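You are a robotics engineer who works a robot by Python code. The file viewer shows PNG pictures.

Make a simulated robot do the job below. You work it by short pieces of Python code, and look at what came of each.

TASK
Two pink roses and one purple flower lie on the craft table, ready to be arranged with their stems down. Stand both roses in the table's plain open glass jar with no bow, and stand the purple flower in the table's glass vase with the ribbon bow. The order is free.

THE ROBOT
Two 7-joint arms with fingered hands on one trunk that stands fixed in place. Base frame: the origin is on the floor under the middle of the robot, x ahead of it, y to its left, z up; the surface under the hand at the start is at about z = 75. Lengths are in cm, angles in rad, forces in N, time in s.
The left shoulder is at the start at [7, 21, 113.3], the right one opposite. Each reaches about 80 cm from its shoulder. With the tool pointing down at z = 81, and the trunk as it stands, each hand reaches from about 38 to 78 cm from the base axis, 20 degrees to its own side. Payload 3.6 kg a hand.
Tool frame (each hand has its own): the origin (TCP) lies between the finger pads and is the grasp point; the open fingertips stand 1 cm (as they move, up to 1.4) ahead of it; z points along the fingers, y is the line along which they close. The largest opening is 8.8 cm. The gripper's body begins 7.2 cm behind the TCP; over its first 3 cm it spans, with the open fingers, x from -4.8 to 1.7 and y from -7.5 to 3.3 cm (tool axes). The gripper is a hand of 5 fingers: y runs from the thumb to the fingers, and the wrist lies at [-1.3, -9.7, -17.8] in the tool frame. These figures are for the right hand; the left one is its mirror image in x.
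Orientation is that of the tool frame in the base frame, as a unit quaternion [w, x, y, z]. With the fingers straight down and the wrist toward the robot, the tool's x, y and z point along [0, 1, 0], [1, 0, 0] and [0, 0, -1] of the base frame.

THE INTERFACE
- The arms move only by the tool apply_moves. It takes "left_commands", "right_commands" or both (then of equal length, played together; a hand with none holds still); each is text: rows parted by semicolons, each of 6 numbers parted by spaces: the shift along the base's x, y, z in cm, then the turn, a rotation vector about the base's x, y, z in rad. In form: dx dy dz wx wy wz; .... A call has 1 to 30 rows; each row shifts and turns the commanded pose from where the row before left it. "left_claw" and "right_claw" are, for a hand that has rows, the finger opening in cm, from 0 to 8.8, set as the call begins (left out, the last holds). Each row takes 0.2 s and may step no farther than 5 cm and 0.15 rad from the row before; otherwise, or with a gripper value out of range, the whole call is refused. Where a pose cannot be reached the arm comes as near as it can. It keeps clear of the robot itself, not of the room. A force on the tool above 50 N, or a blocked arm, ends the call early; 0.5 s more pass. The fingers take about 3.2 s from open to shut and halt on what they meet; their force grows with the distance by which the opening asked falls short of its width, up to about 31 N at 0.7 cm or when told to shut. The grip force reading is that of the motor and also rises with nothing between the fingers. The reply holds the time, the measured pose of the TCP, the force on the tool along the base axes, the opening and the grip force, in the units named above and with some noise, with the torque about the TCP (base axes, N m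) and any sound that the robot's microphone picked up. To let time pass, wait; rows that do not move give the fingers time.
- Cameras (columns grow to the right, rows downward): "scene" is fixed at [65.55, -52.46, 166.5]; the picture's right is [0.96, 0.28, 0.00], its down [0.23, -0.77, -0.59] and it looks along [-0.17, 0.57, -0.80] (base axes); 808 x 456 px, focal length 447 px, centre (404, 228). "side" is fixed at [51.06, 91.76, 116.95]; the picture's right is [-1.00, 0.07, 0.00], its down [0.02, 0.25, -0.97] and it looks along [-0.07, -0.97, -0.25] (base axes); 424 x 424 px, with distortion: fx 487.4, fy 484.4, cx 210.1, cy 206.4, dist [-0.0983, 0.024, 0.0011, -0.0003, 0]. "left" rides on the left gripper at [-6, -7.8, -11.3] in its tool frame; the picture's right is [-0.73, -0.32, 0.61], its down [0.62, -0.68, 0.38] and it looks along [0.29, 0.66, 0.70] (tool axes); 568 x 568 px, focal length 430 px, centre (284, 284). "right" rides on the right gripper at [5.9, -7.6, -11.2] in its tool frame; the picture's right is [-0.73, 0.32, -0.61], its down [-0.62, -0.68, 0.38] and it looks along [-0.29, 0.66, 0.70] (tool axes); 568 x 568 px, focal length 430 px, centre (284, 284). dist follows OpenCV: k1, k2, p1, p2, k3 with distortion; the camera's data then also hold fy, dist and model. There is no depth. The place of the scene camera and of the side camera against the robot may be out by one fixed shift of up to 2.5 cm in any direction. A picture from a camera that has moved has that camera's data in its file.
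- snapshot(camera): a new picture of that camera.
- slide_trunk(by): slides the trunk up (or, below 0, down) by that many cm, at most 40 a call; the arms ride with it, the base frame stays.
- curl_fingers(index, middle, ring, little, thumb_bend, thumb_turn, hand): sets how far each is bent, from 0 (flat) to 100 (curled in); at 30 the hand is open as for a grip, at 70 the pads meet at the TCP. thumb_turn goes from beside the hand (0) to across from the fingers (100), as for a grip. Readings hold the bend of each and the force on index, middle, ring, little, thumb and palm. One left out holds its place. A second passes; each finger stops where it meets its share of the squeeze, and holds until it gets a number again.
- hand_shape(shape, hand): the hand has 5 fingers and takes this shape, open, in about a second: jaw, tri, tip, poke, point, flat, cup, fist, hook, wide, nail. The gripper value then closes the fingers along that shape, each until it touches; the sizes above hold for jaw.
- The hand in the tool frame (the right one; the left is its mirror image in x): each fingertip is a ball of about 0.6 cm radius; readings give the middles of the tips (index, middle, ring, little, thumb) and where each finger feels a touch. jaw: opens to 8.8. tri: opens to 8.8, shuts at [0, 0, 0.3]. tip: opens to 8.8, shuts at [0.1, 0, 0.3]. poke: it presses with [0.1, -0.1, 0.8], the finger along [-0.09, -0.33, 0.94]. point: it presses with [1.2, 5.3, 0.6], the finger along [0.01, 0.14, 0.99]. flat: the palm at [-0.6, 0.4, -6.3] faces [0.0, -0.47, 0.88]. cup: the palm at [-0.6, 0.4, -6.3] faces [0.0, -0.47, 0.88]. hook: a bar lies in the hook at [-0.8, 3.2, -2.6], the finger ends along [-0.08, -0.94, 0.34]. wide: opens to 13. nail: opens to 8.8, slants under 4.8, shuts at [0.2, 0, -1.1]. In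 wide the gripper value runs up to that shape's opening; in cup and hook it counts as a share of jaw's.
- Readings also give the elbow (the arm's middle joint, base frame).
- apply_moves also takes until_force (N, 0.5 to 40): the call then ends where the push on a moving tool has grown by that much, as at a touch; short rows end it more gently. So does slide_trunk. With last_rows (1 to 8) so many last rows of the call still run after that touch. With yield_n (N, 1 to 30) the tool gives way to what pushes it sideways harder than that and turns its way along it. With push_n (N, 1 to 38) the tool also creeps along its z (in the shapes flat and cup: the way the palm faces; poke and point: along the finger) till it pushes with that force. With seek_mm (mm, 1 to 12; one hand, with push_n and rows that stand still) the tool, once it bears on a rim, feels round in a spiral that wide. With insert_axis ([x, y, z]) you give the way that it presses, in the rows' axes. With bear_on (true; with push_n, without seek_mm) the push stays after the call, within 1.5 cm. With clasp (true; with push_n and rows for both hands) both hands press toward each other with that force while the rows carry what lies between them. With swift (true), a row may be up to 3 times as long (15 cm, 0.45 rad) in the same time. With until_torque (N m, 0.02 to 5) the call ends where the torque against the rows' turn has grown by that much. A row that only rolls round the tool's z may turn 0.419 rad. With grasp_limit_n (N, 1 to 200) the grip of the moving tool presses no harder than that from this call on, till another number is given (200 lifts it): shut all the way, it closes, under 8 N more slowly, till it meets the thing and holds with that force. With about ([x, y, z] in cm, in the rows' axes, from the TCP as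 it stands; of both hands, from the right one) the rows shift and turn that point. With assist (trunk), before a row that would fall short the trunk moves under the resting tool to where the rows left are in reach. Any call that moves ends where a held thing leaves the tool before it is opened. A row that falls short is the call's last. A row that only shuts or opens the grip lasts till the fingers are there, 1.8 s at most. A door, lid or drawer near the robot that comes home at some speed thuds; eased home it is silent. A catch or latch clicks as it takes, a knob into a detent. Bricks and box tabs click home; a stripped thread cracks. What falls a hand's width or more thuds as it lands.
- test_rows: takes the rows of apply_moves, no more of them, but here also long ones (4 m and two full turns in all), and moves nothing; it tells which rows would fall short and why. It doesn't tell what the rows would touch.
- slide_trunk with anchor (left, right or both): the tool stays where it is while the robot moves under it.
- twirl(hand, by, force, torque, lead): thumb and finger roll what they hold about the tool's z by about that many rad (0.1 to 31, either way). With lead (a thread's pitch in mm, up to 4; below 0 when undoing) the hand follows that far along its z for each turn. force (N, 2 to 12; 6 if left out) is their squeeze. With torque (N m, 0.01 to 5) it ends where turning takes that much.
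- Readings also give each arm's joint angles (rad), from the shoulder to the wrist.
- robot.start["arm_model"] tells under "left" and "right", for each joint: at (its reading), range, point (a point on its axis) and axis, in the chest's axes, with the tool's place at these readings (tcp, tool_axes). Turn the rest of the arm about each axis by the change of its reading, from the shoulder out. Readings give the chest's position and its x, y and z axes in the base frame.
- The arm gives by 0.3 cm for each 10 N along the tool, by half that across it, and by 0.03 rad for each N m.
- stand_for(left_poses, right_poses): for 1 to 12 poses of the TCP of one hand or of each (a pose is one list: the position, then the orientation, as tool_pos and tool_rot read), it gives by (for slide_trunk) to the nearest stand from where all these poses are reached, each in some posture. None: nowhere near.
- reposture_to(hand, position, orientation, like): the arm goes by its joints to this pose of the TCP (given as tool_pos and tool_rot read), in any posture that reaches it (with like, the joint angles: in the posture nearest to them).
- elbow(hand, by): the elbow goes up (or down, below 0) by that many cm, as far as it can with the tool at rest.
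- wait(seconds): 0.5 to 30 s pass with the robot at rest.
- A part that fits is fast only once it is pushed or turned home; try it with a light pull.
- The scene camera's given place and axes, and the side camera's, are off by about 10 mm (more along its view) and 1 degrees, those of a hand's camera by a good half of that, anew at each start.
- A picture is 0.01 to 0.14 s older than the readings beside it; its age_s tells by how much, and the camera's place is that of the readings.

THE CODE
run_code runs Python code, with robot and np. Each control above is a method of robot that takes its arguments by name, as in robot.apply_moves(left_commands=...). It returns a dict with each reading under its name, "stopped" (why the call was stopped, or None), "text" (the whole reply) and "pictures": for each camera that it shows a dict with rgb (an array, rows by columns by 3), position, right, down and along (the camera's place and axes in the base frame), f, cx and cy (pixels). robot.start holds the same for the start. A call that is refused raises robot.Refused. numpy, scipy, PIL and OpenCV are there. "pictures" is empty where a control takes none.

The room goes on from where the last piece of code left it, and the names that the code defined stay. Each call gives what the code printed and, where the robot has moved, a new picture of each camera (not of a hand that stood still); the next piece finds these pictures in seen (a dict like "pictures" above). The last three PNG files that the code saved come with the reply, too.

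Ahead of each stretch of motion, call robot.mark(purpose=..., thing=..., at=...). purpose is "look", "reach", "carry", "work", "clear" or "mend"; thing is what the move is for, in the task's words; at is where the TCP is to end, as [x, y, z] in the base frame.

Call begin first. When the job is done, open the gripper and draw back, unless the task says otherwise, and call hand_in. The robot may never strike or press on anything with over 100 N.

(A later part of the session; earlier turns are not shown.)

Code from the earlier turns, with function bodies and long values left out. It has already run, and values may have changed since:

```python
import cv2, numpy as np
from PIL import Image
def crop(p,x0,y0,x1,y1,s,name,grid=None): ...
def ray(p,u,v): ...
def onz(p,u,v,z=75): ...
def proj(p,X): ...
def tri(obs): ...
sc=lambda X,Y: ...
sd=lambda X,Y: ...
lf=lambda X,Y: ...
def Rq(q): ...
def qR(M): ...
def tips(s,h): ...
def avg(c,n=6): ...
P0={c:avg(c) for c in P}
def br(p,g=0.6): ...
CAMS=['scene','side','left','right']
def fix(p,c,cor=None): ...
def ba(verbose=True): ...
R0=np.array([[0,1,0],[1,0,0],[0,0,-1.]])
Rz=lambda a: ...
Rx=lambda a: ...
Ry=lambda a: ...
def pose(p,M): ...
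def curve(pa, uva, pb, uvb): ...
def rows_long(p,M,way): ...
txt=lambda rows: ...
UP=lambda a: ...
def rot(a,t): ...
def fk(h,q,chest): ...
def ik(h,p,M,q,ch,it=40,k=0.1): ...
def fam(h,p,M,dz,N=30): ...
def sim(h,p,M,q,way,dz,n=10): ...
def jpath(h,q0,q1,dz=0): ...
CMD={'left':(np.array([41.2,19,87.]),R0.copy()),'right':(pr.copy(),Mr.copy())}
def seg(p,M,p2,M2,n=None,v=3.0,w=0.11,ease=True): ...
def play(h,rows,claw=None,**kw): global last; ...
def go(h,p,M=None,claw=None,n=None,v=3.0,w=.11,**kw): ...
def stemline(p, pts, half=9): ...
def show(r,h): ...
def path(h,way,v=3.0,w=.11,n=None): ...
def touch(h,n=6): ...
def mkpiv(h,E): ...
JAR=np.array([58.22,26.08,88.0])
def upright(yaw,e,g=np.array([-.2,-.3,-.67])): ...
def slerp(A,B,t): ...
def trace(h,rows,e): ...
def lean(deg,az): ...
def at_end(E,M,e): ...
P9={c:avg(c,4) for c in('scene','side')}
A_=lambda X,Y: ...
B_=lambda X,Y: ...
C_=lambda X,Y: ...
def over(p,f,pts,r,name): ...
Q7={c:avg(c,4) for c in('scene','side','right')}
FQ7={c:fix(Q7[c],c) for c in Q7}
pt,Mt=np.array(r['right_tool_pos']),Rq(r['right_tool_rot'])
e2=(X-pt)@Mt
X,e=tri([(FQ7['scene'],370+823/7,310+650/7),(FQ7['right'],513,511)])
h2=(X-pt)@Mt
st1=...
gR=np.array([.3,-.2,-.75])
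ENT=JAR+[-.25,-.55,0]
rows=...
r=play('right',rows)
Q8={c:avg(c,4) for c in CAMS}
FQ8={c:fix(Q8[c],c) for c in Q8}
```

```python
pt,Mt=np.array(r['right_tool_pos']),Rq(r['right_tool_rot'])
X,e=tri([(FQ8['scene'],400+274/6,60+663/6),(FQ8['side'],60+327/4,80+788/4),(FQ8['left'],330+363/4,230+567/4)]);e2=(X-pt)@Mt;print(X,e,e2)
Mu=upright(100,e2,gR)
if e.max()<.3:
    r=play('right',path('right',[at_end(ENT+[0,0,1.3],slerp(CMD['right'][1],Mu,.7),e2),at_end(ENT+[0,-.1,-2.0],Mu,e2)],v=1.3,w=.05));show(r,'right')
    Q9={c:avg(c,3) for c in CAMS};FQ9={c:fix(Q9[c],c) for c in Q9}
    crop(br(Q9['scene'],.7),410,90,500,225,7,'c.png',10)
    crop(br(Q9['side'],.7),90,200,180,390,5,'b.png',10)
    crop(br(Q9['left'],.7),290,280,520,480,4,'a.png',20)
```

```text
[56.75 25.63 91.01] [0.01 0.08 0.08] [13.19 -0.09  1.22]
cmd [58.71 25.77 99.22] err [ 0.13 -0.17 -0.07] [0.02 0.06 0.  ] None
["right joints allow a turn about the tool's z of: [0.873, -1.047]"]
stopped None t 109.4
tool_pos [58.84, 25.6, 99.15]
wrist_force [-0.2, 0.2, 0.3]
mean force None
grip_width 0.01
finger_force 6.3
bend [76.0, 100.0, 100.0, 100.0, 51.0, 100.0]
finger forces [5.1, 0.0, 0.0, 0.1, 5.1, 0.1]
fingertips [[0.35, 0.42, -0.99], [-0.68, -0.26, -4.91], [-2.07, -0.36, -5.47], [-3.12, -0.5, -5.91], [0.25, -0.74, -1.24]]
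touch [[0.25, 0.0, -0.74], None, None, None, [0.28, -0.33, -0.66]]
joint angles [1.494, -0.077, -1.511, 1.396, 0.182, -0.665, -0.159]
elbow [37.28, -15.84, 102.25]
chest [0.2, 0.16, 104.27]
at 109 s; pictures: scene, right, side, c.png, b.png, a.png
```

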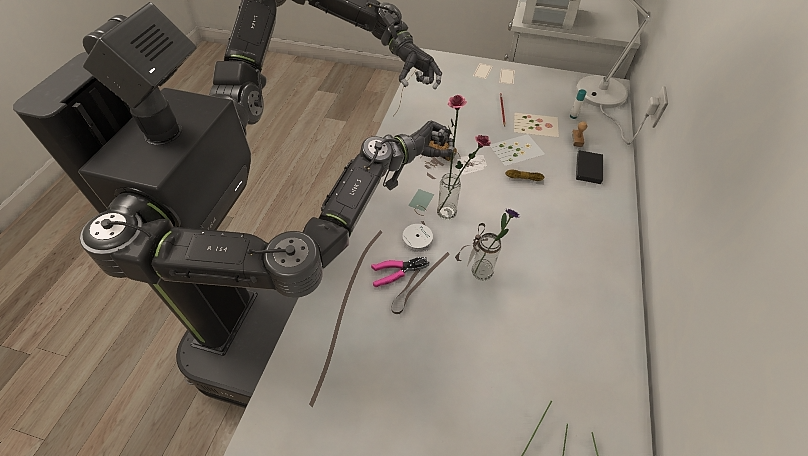

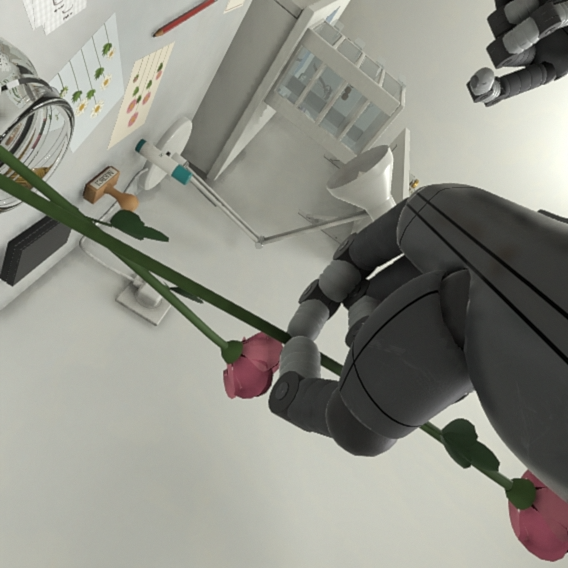

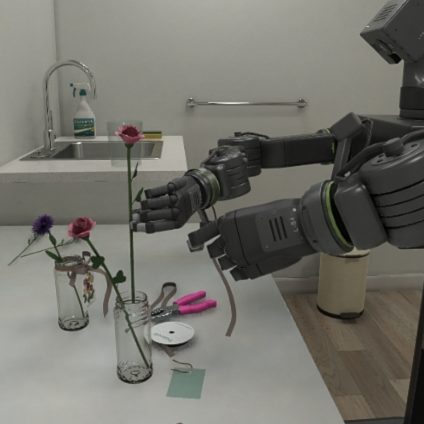

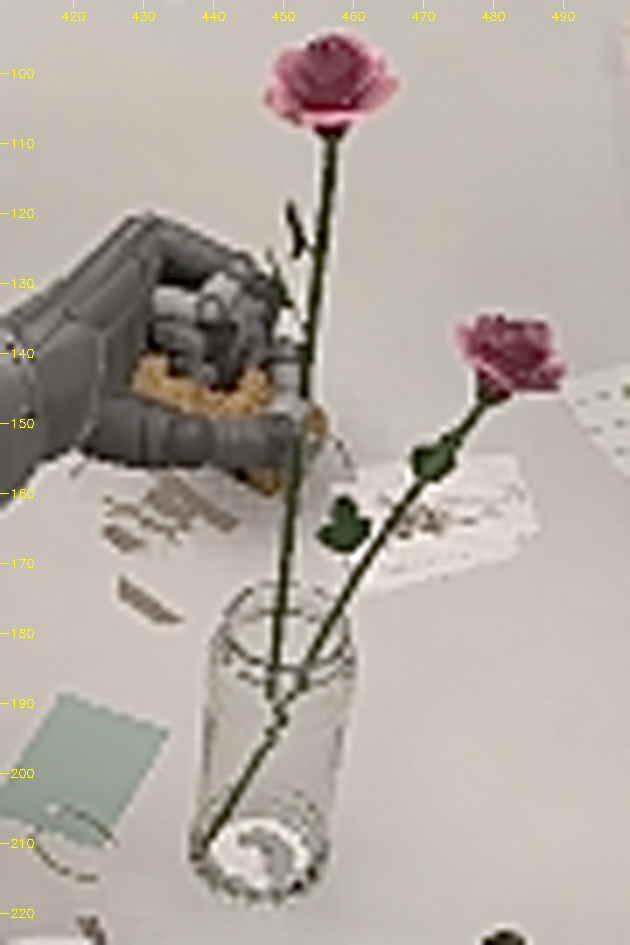

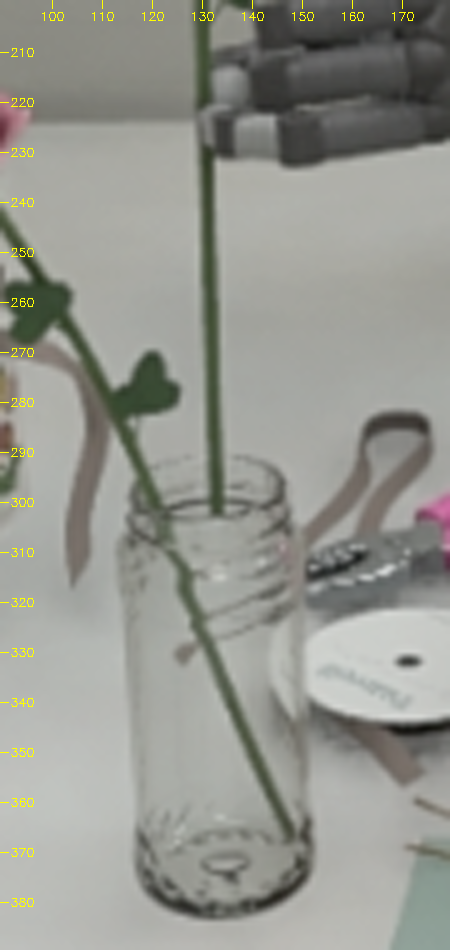

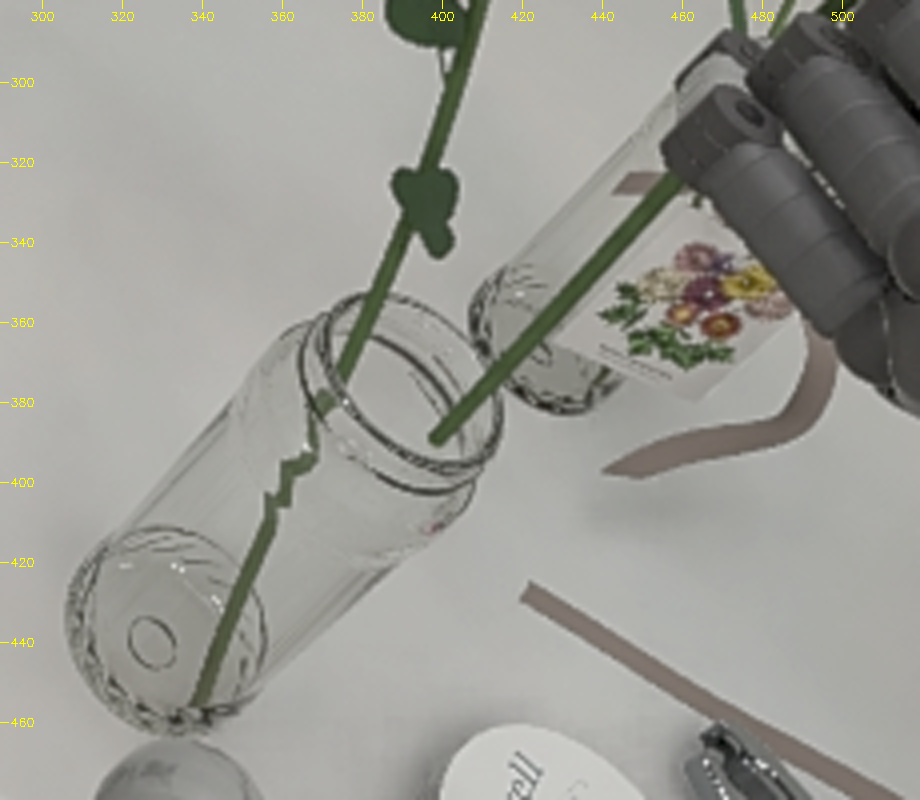

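```python
pt,Mt=np.array(r['right_tool_pos']),Rq(r['right_tool_rot'])
Q9={c:avg(c,8) for c in CAMS};FQ9={c:fix(Q9[c],c) for c in Q9}
X,e=tri([(FQ9['scene'],410+272/7,90+698/7),(FQ9['side'],90+217/5,200+516/5),(FQ9['left'],290+434/4,280+440/4)]);print(X,e,(X-pt)@Mt)
sl=[(290+x/4,280+y/4) for x,y in[(436,438),(490,382),(560,307),(670,188)]]
ss=[(90+x/5,200+y/5) for x,y in[(218,560),(217,516),(212,330),(207,150)]]
print(curve(FQ9['left'],sl,FQ9['side'],ss))
print(curve(FQ9['scene'],[(410+x/7,90+y/7) for x,y in[(272,698),(280,620),(290,510),(297,440)]],FQ9['left'],[(290+380/4,280+497/4)]+sl))
print('jar',tri([(FQ9['scene'],451,179),(FQ9['side'],131.7,297),(FQ9['left'],290+411/4,280+383/4)]))
crop(br(Q9['scene'],.7),430,160,475,205,18,'c.png',10)
crop(br(Q9['side'],.7),108,280,158,330,16,'b.png',10)
crop(br(Q9['left'],.7),350,340,440,430,9,'a.png',10)
```

```text
[58.24 24.16 86.16] [0.02 0.05 0.03] [12.98 -1.21  1.15]
[[58.18 24.27 86.37  0.01]
 [58.13 24.45 88.77  0.  ]
 [58.05 24.71 91.66  0.  ]
 [57.96 25.09 95.65  0.01]]
[[58.26 24.18 86.12  0.  ]
 [58.18 24.45 89.77  0.  ]
 [58.03 24.93 94.5   0.  ]
 [57.55 26.01 96.38  0.69]]
jar (array([58.23, 26.02, 88.07]), array([0.02, 0.04, 0.03]))
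at 109 s; pictures: c.png, b.png, a.png
```

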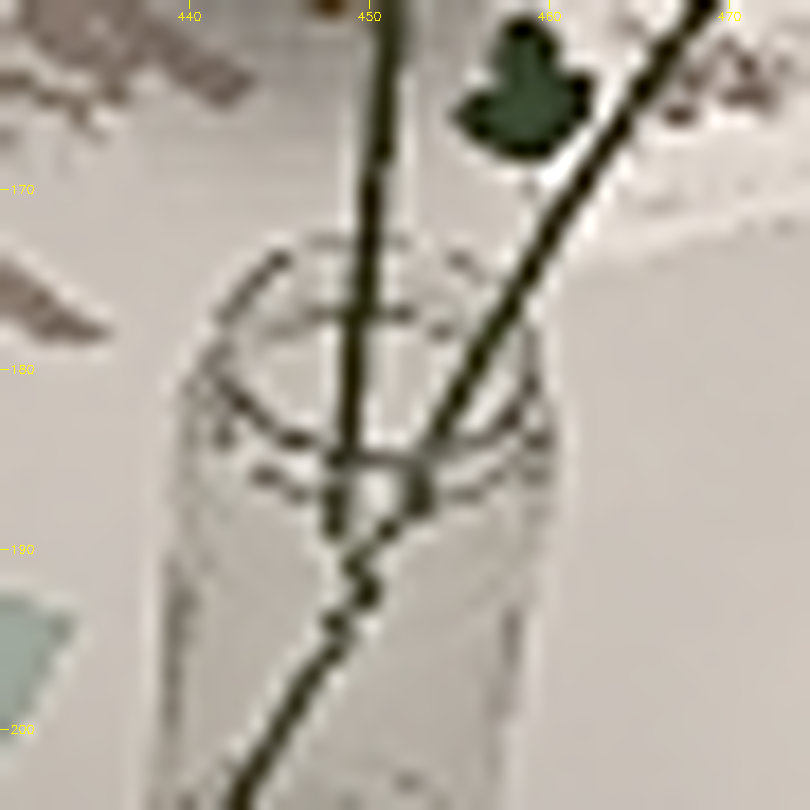

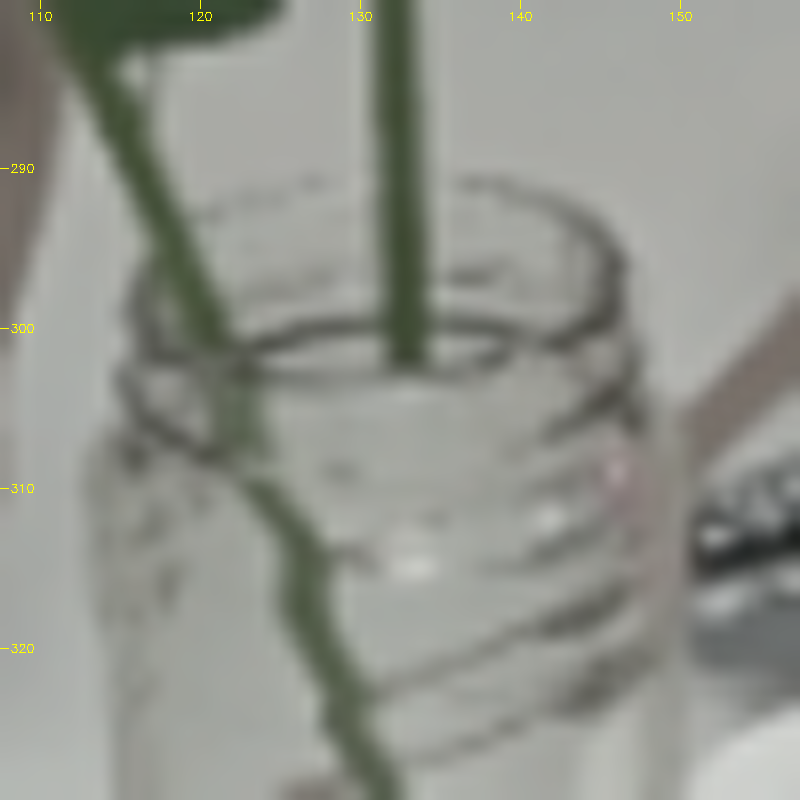

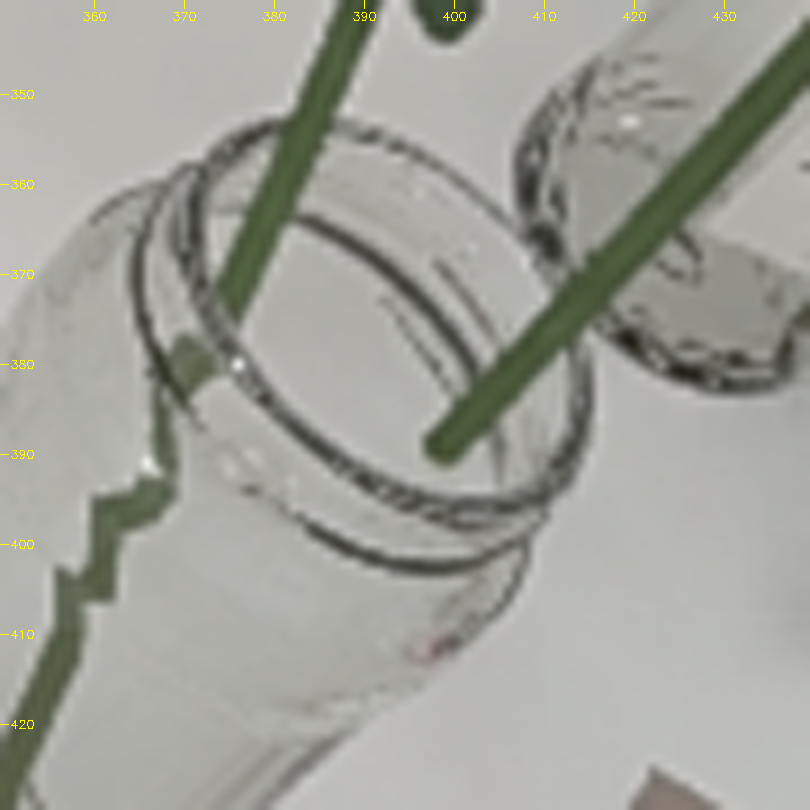

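```python
e2=np.array([13.1,-.95,1.17]);Mu=upright(100,e2,gR)
w1=at_end([58.25,24.95,82.5],Mu,e2);fin=at_end([58.45,25.15,89.55],lean(2,-10)@Mu,gR)
print(fin[0]+fin[1]@e2)
robot.mark(purpose='carry',thing='second pink rose',at=[float(a) for a in fin[0]])
r=play('right',path('right',[w1,fin],v=1.4),until_force=3);show(r,'right')
Q9={c:avg(c,4) for c in CAMS};FQ9={c:fix(Q9[c],c) for c in Q9}
crop(br(Q9['scene'],.7),410,110,500,225,7,'c.png',10)
crop(br(Q9['side'],.7),60,180,190,390,5,'b.png',10)
crop(br(Q9['left'],.7),290,280,520,480,4,'a.png',20)
```

```text
[58.   25.23 76.59]
cmd [59.2  25.47 89.72] err [ 0.04 -0.02 -0.  ] [ 0.   -0.16 -0.05] None
["right joints allow a turn about the tool's z of: [0.524, -1.396]"]
stopped None t 113.7
tool_pos [59.24, 25.45, 89.72]
wrist_force [0.0, -0.6, -0.8]
mean force None
grip_width 0.01
finger_force 6.7
bend [76.0, 100.0, 100.0, 100.0, 51.0, 100.0]
finger forces [5.2, 0.1, 0.0, 0.0, 5.3, 0.0]
fingertips [[0.35, 0.42, -0.99], [-0.68, -0.26, -4.91], [-2.07, -0.36, -5.47], [-3.12, -0.5, -5.91], [0.25, -0.74, -1.24]]
touch [[0.31, 0.05, -0.82], None, None, None, [0.35, -0.27, -0.68]]
joint angles [1.208, -0.082, -1.473, 1.323, -0.15, -0.565, -0.049]
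elbow [35.62, -15.76, 93.54]
chest [0.2, 0.16, 104.27]
at 114 s; pictures: scene, right, side, c.png, b.png, a.png
```

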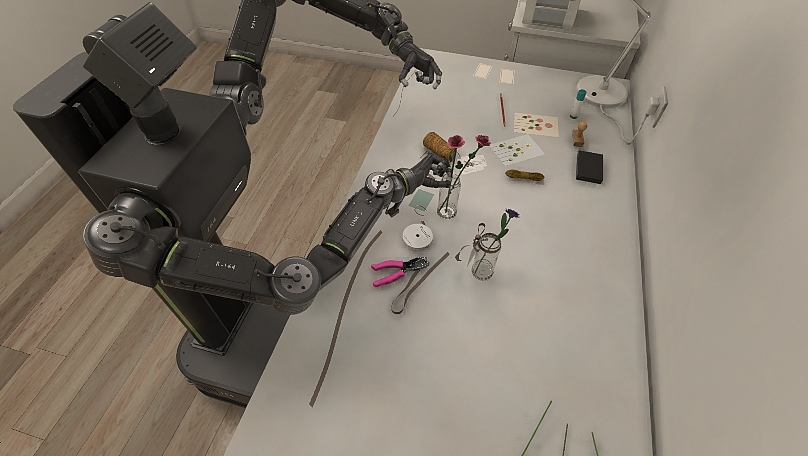

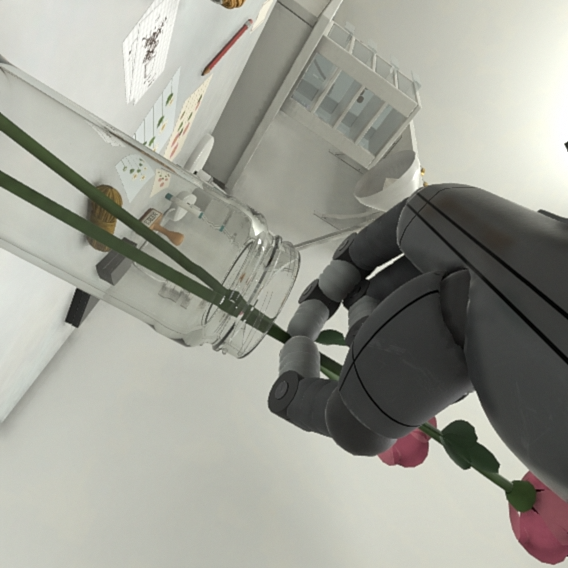

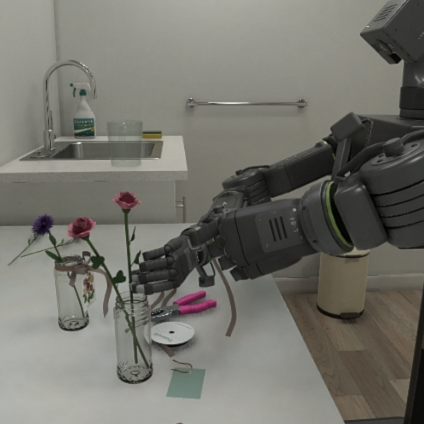

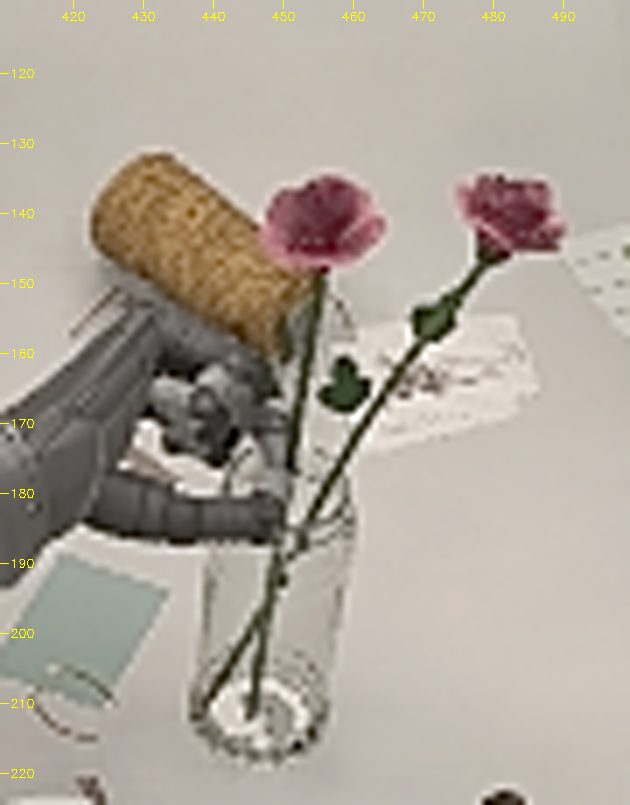

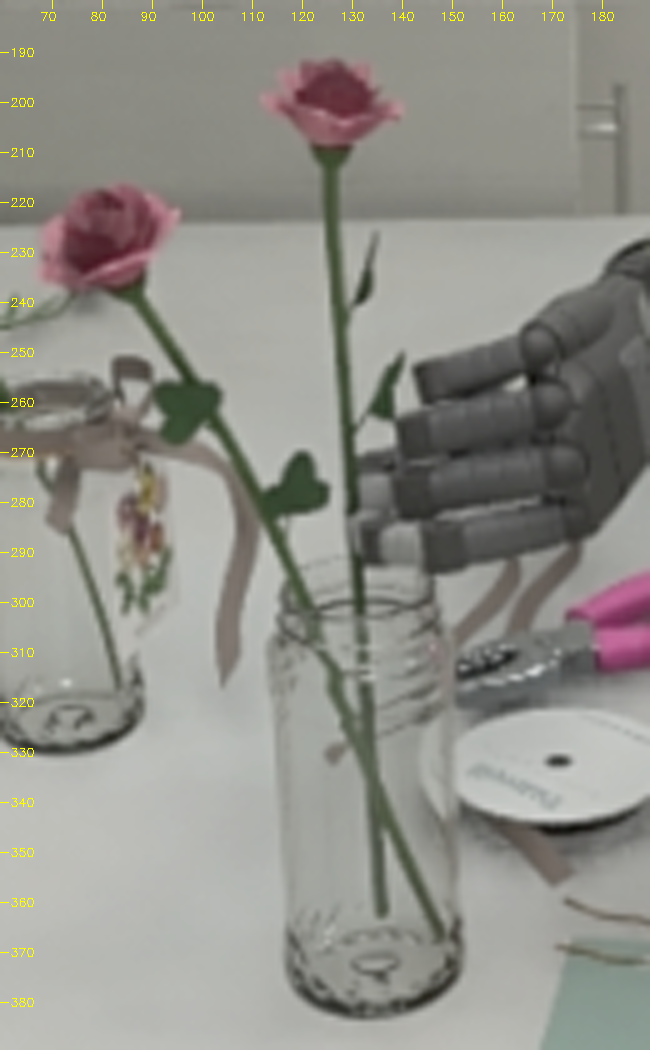

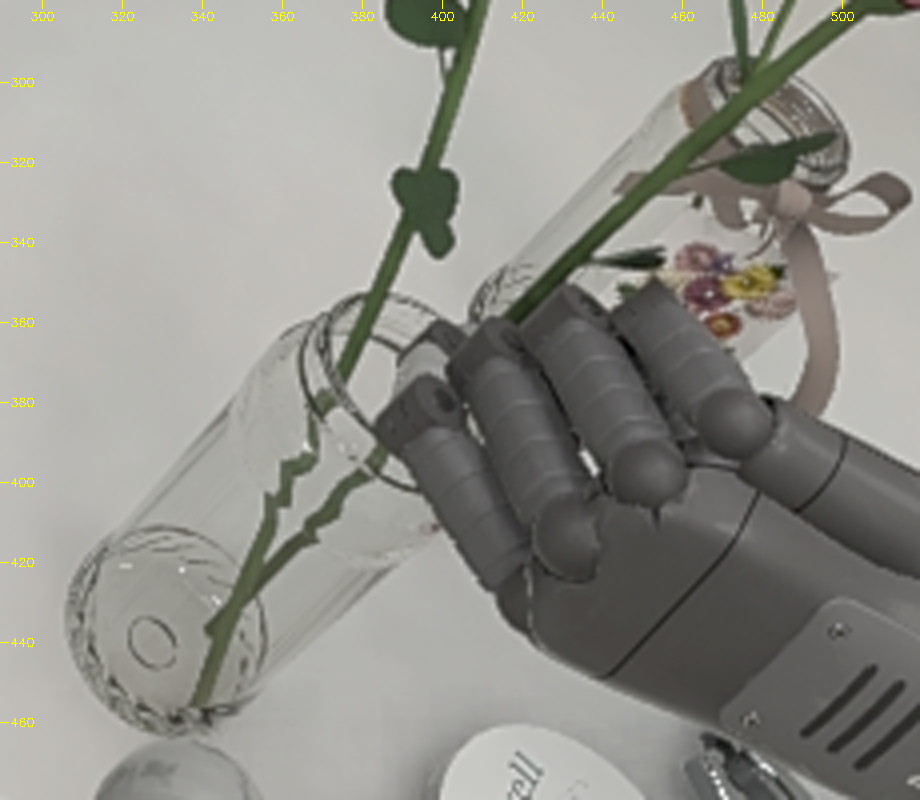

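```python
p0,M0=CMD['right']
r=play('right',path('right',[at_end([58.95,25.0,89.45],lean(5,-25)@M0,gR)],n=3),until_force=3)
p0,M0=CMD['right']
robot.mark(purpose='clear',thing='second pink rose',at=[float(a) for a in p0+[-10,-6,5]])
r=play('right',[np.zeros(6)]*4+path('right',[(p0+[-4,-.6,1.6],M0),(p0+[-10,-6,5],M0)],v=1.7),claw=2.8);show(r,'right')
Q9={c:avg(c,4) for c in CAMS};FQ9={c:fix(Q9[c],c) for c in Q9}
crop(br(Q9['scene'],.7),410,110,530,290,5,'c.png',10)
crop(br(Q9['side'],.7),20,180,190,390,5,'b.png',10)
crop(br(Q9['left'],.7),290,180,568,480,3,'a.png',20)
```

```text
cmd [59.71 25.31 89.57] err [0.07 0.04 0.01] [-0.17  0.31 -0.  ] None
["right joints allow a turn about the tool's z of: [0.524, -0.873]"]
cmd [49.71 19.31 94.57] err [ 0.16 -0.04 -0.12] [-0.25  0.39  0.1 ] None
["right joints allow a turn about the tool's z of: [1.222, -1.92]"]
stopped None t 119.3
tool_pos [49.87, 19.27, 94.45]
wrist_force [1.1, 0.3, -0.4]
mean force None
grip_width 2.75
finger_force 0.0
bend [68.0, 93.0, 95.0, 97.0, 50.0, 100.0]
finger forces [0.0, 0.0, 0.0, 0.0, 0.1, 0.0]
fingertips [[0.09, 2.05, -1.0], [-0.67, -0.3, -3.98], [-2.1, -0.57, -4.72], [-3.15, -0.68, -5.18], [0.09, -2.09, -1.11]]
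touch None
joint angles [1.283, 0.152, -1.478, 1.918, 0.016, -0.932, -0.023]
elbow [36.75, -22.63, 95.99]
chest [0.17, 0.11, 104.3]
at 119 s; pictures: scene, right, side, c.png, b.png, a.png
```

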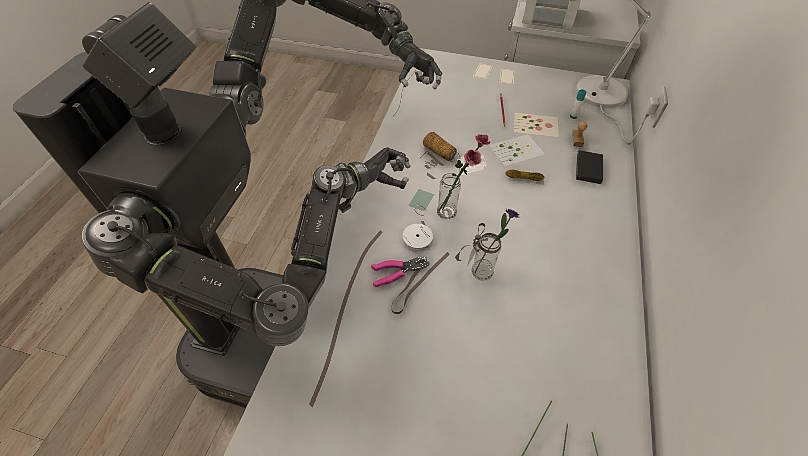

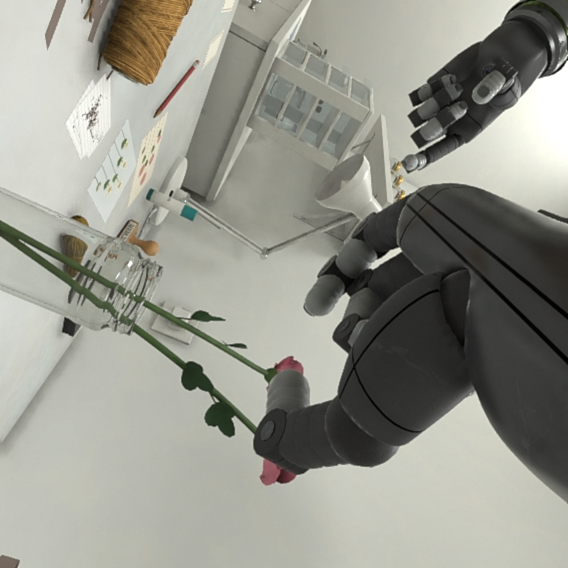

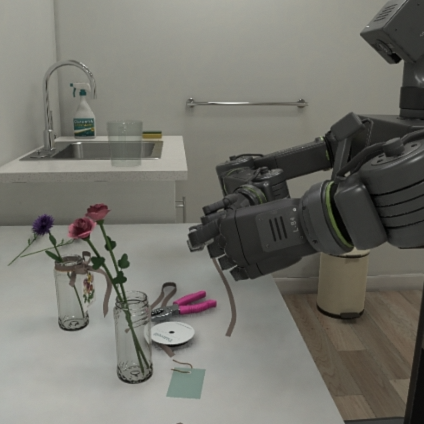

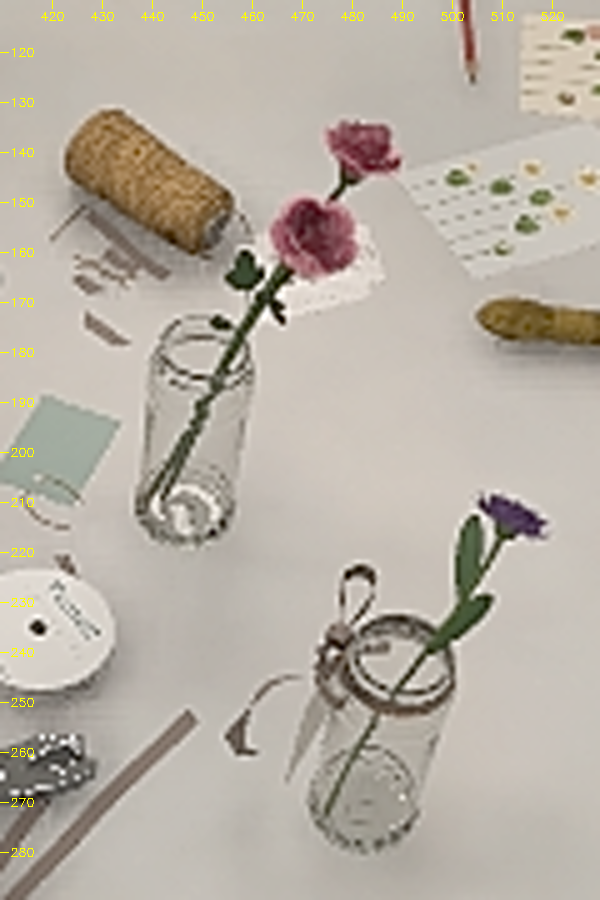

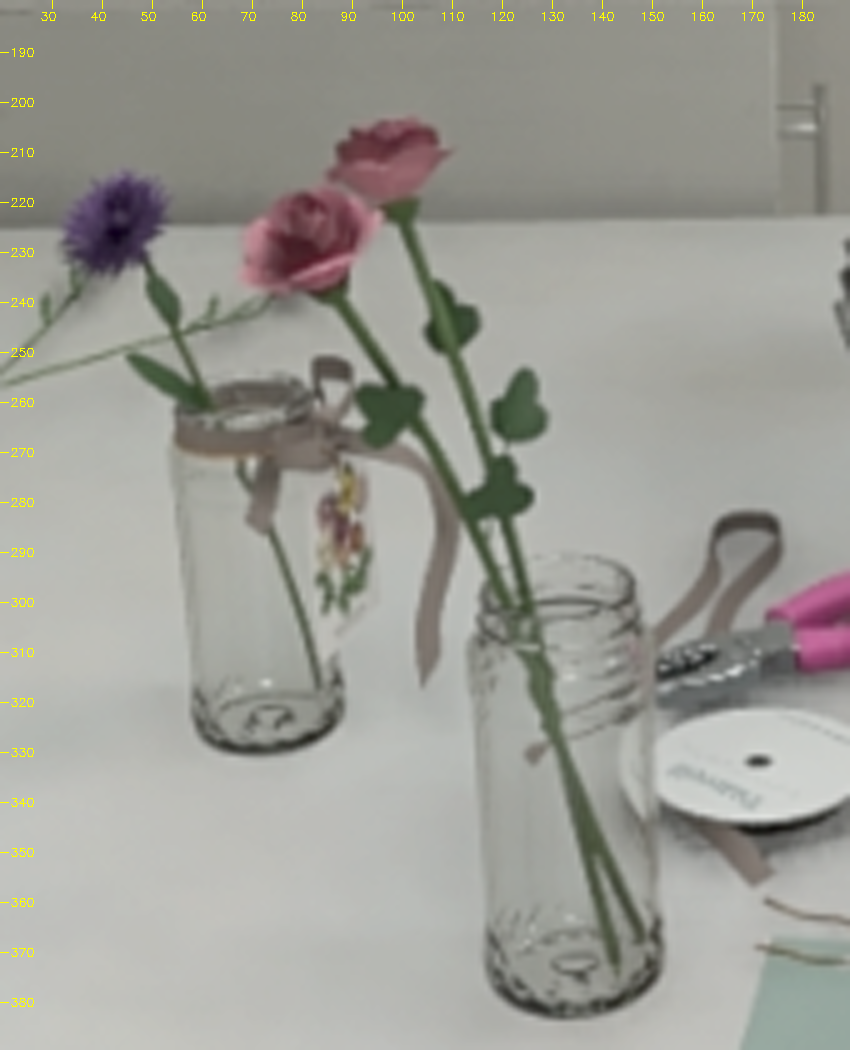

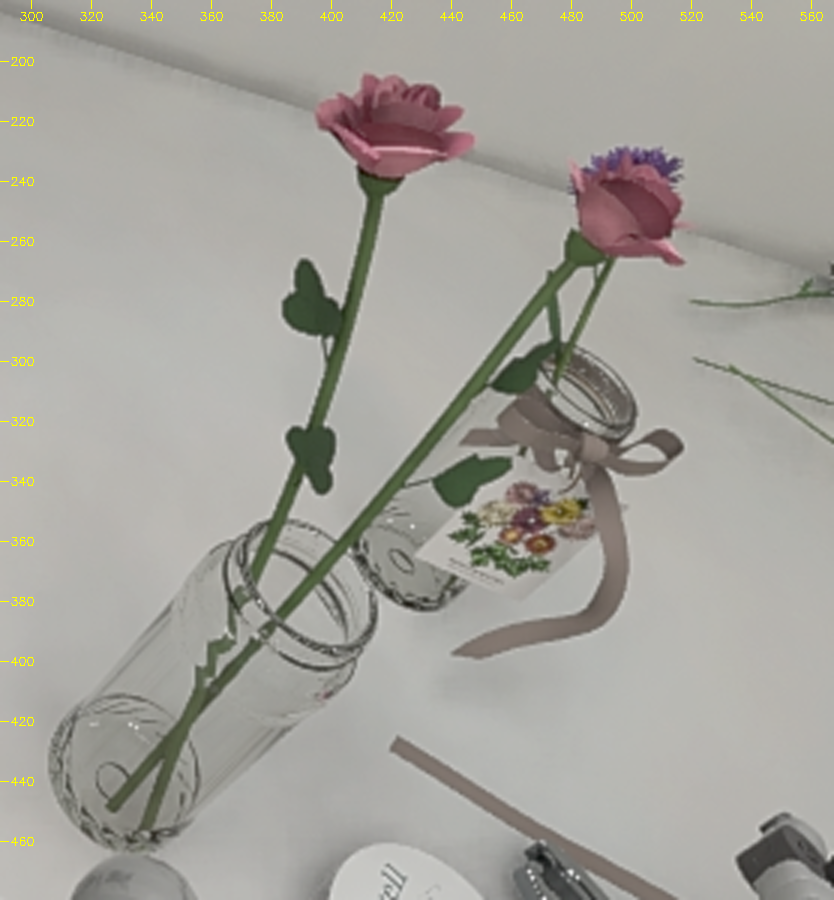

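```python
p0,M0=CMD['right'];pf=np.array([47,-6,103.])
rows=path('right',[(pf,slerp(M0,Rz(60)@R0,.35))],v=3)
t=robot.test_rows(right_commands=txt(rows))['text'];print(t)
if t.startswith('every'):
    robot.mark(purpose='clear',thing='second pink rose',at=[float(a) for a in pf])
    r=play('right',rows,claw=8.8)
Z={c:avg(c,4) for c in CAMS};FZ={c:fix(Z[c],c) for c in Z}
for nm,en,hd in[('rose1',[(439,211.5),(148.3,368)],[(482.7,139.5),(81.7,227.5)]),('rose2',[(442,210),(143,375)],[(472.7,157),(97.5,211.5)]),('purple',[(475,272.5),(84,319)],[(512.3,213),(43.3,224.3)])]:
    a=tri([(FZ['scene'],*en[0]),(FZ['side'],*en[1])])[0];b=tri([(FZ['scene'],*hd[0]),(FZ['side'],*hd[1])])[0]
    print(nm,a,b,'tilt %.1f'%np.degrees(np.arccos((b-a)[2]/np.linalg.norm(b-a))))
Image.fromarray(cv2.resize(np.hstack([P0['scene']['rgb'][40:456,270:650],Z['scene']['rgb'][40:456,270:650]]),None,fx=2,fy=2,interpolation=cv2.INTER_CUBIC)).save('a.png')
print('change since release',np.abs(Z['side']['rgb'][190:390,20:160].astype(int)-Q9['side']['rgb'][190:390,20:160]).max())
```

```text
every row is in reach
right fingertips at the last pose, as now bent (base frame): [[46.4, -4.1, 103.9], [44.4, -6.7, 106.0], [44.8, -7.3, 107.5], [45.0, -7.6, 108.5], [46.0, -8.1, 103.2]]
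cmd [ 47.  -6. 103.] err [ 0.04 -0.09 -0.13] [ 0.29 -0.1   0.  ] None
["right joints allow a turn about the tool's z of: [0.524, -3.84]"]
rose1 [56.23 25.35 75.74] [64.04 29.03 99.58] tilt 19.9
rose2 [56.91 26.48 75.28] [62.92 22.29 99.93] tilt 16.5
purple [68.86  8.75 75.77] [73.63 12.61 95.3 ] tilt 17.4
change since release 33
at 122 s; pictures: scene, right, side, a.png
```

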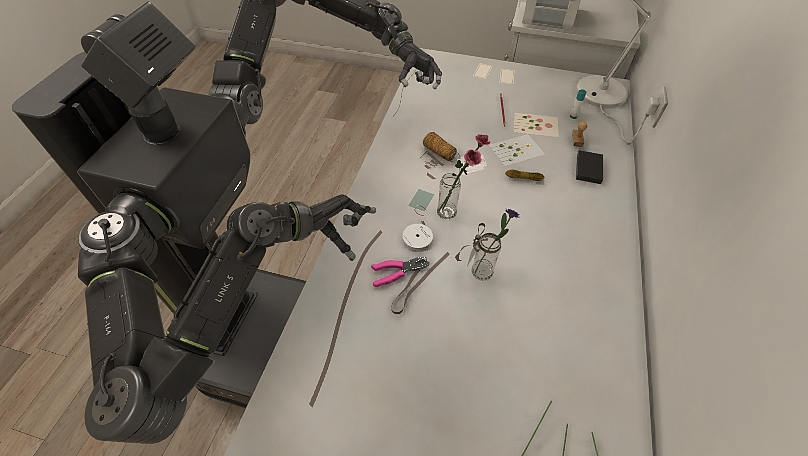

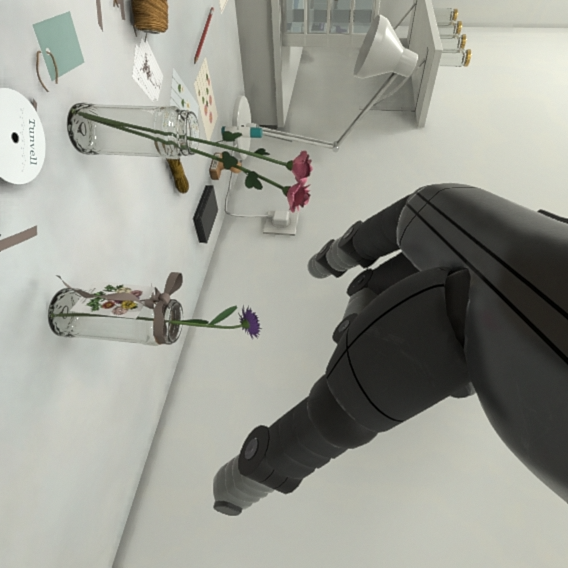

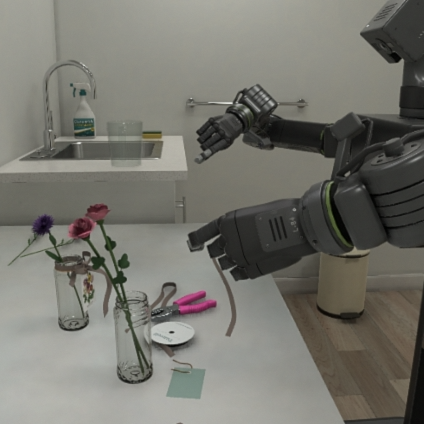

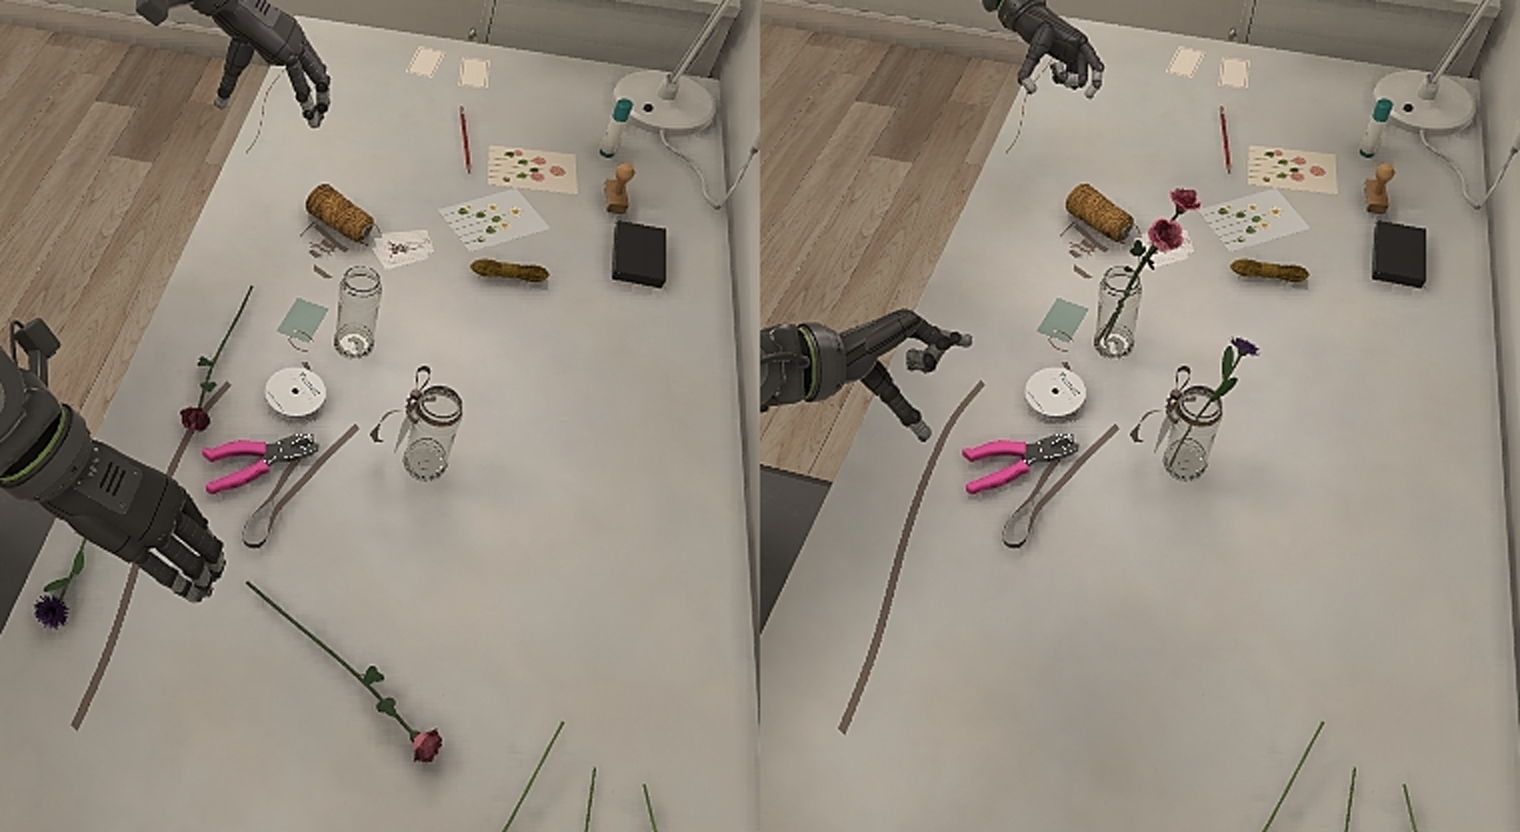

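Request:
hand_in()

```text
Handed in.
```

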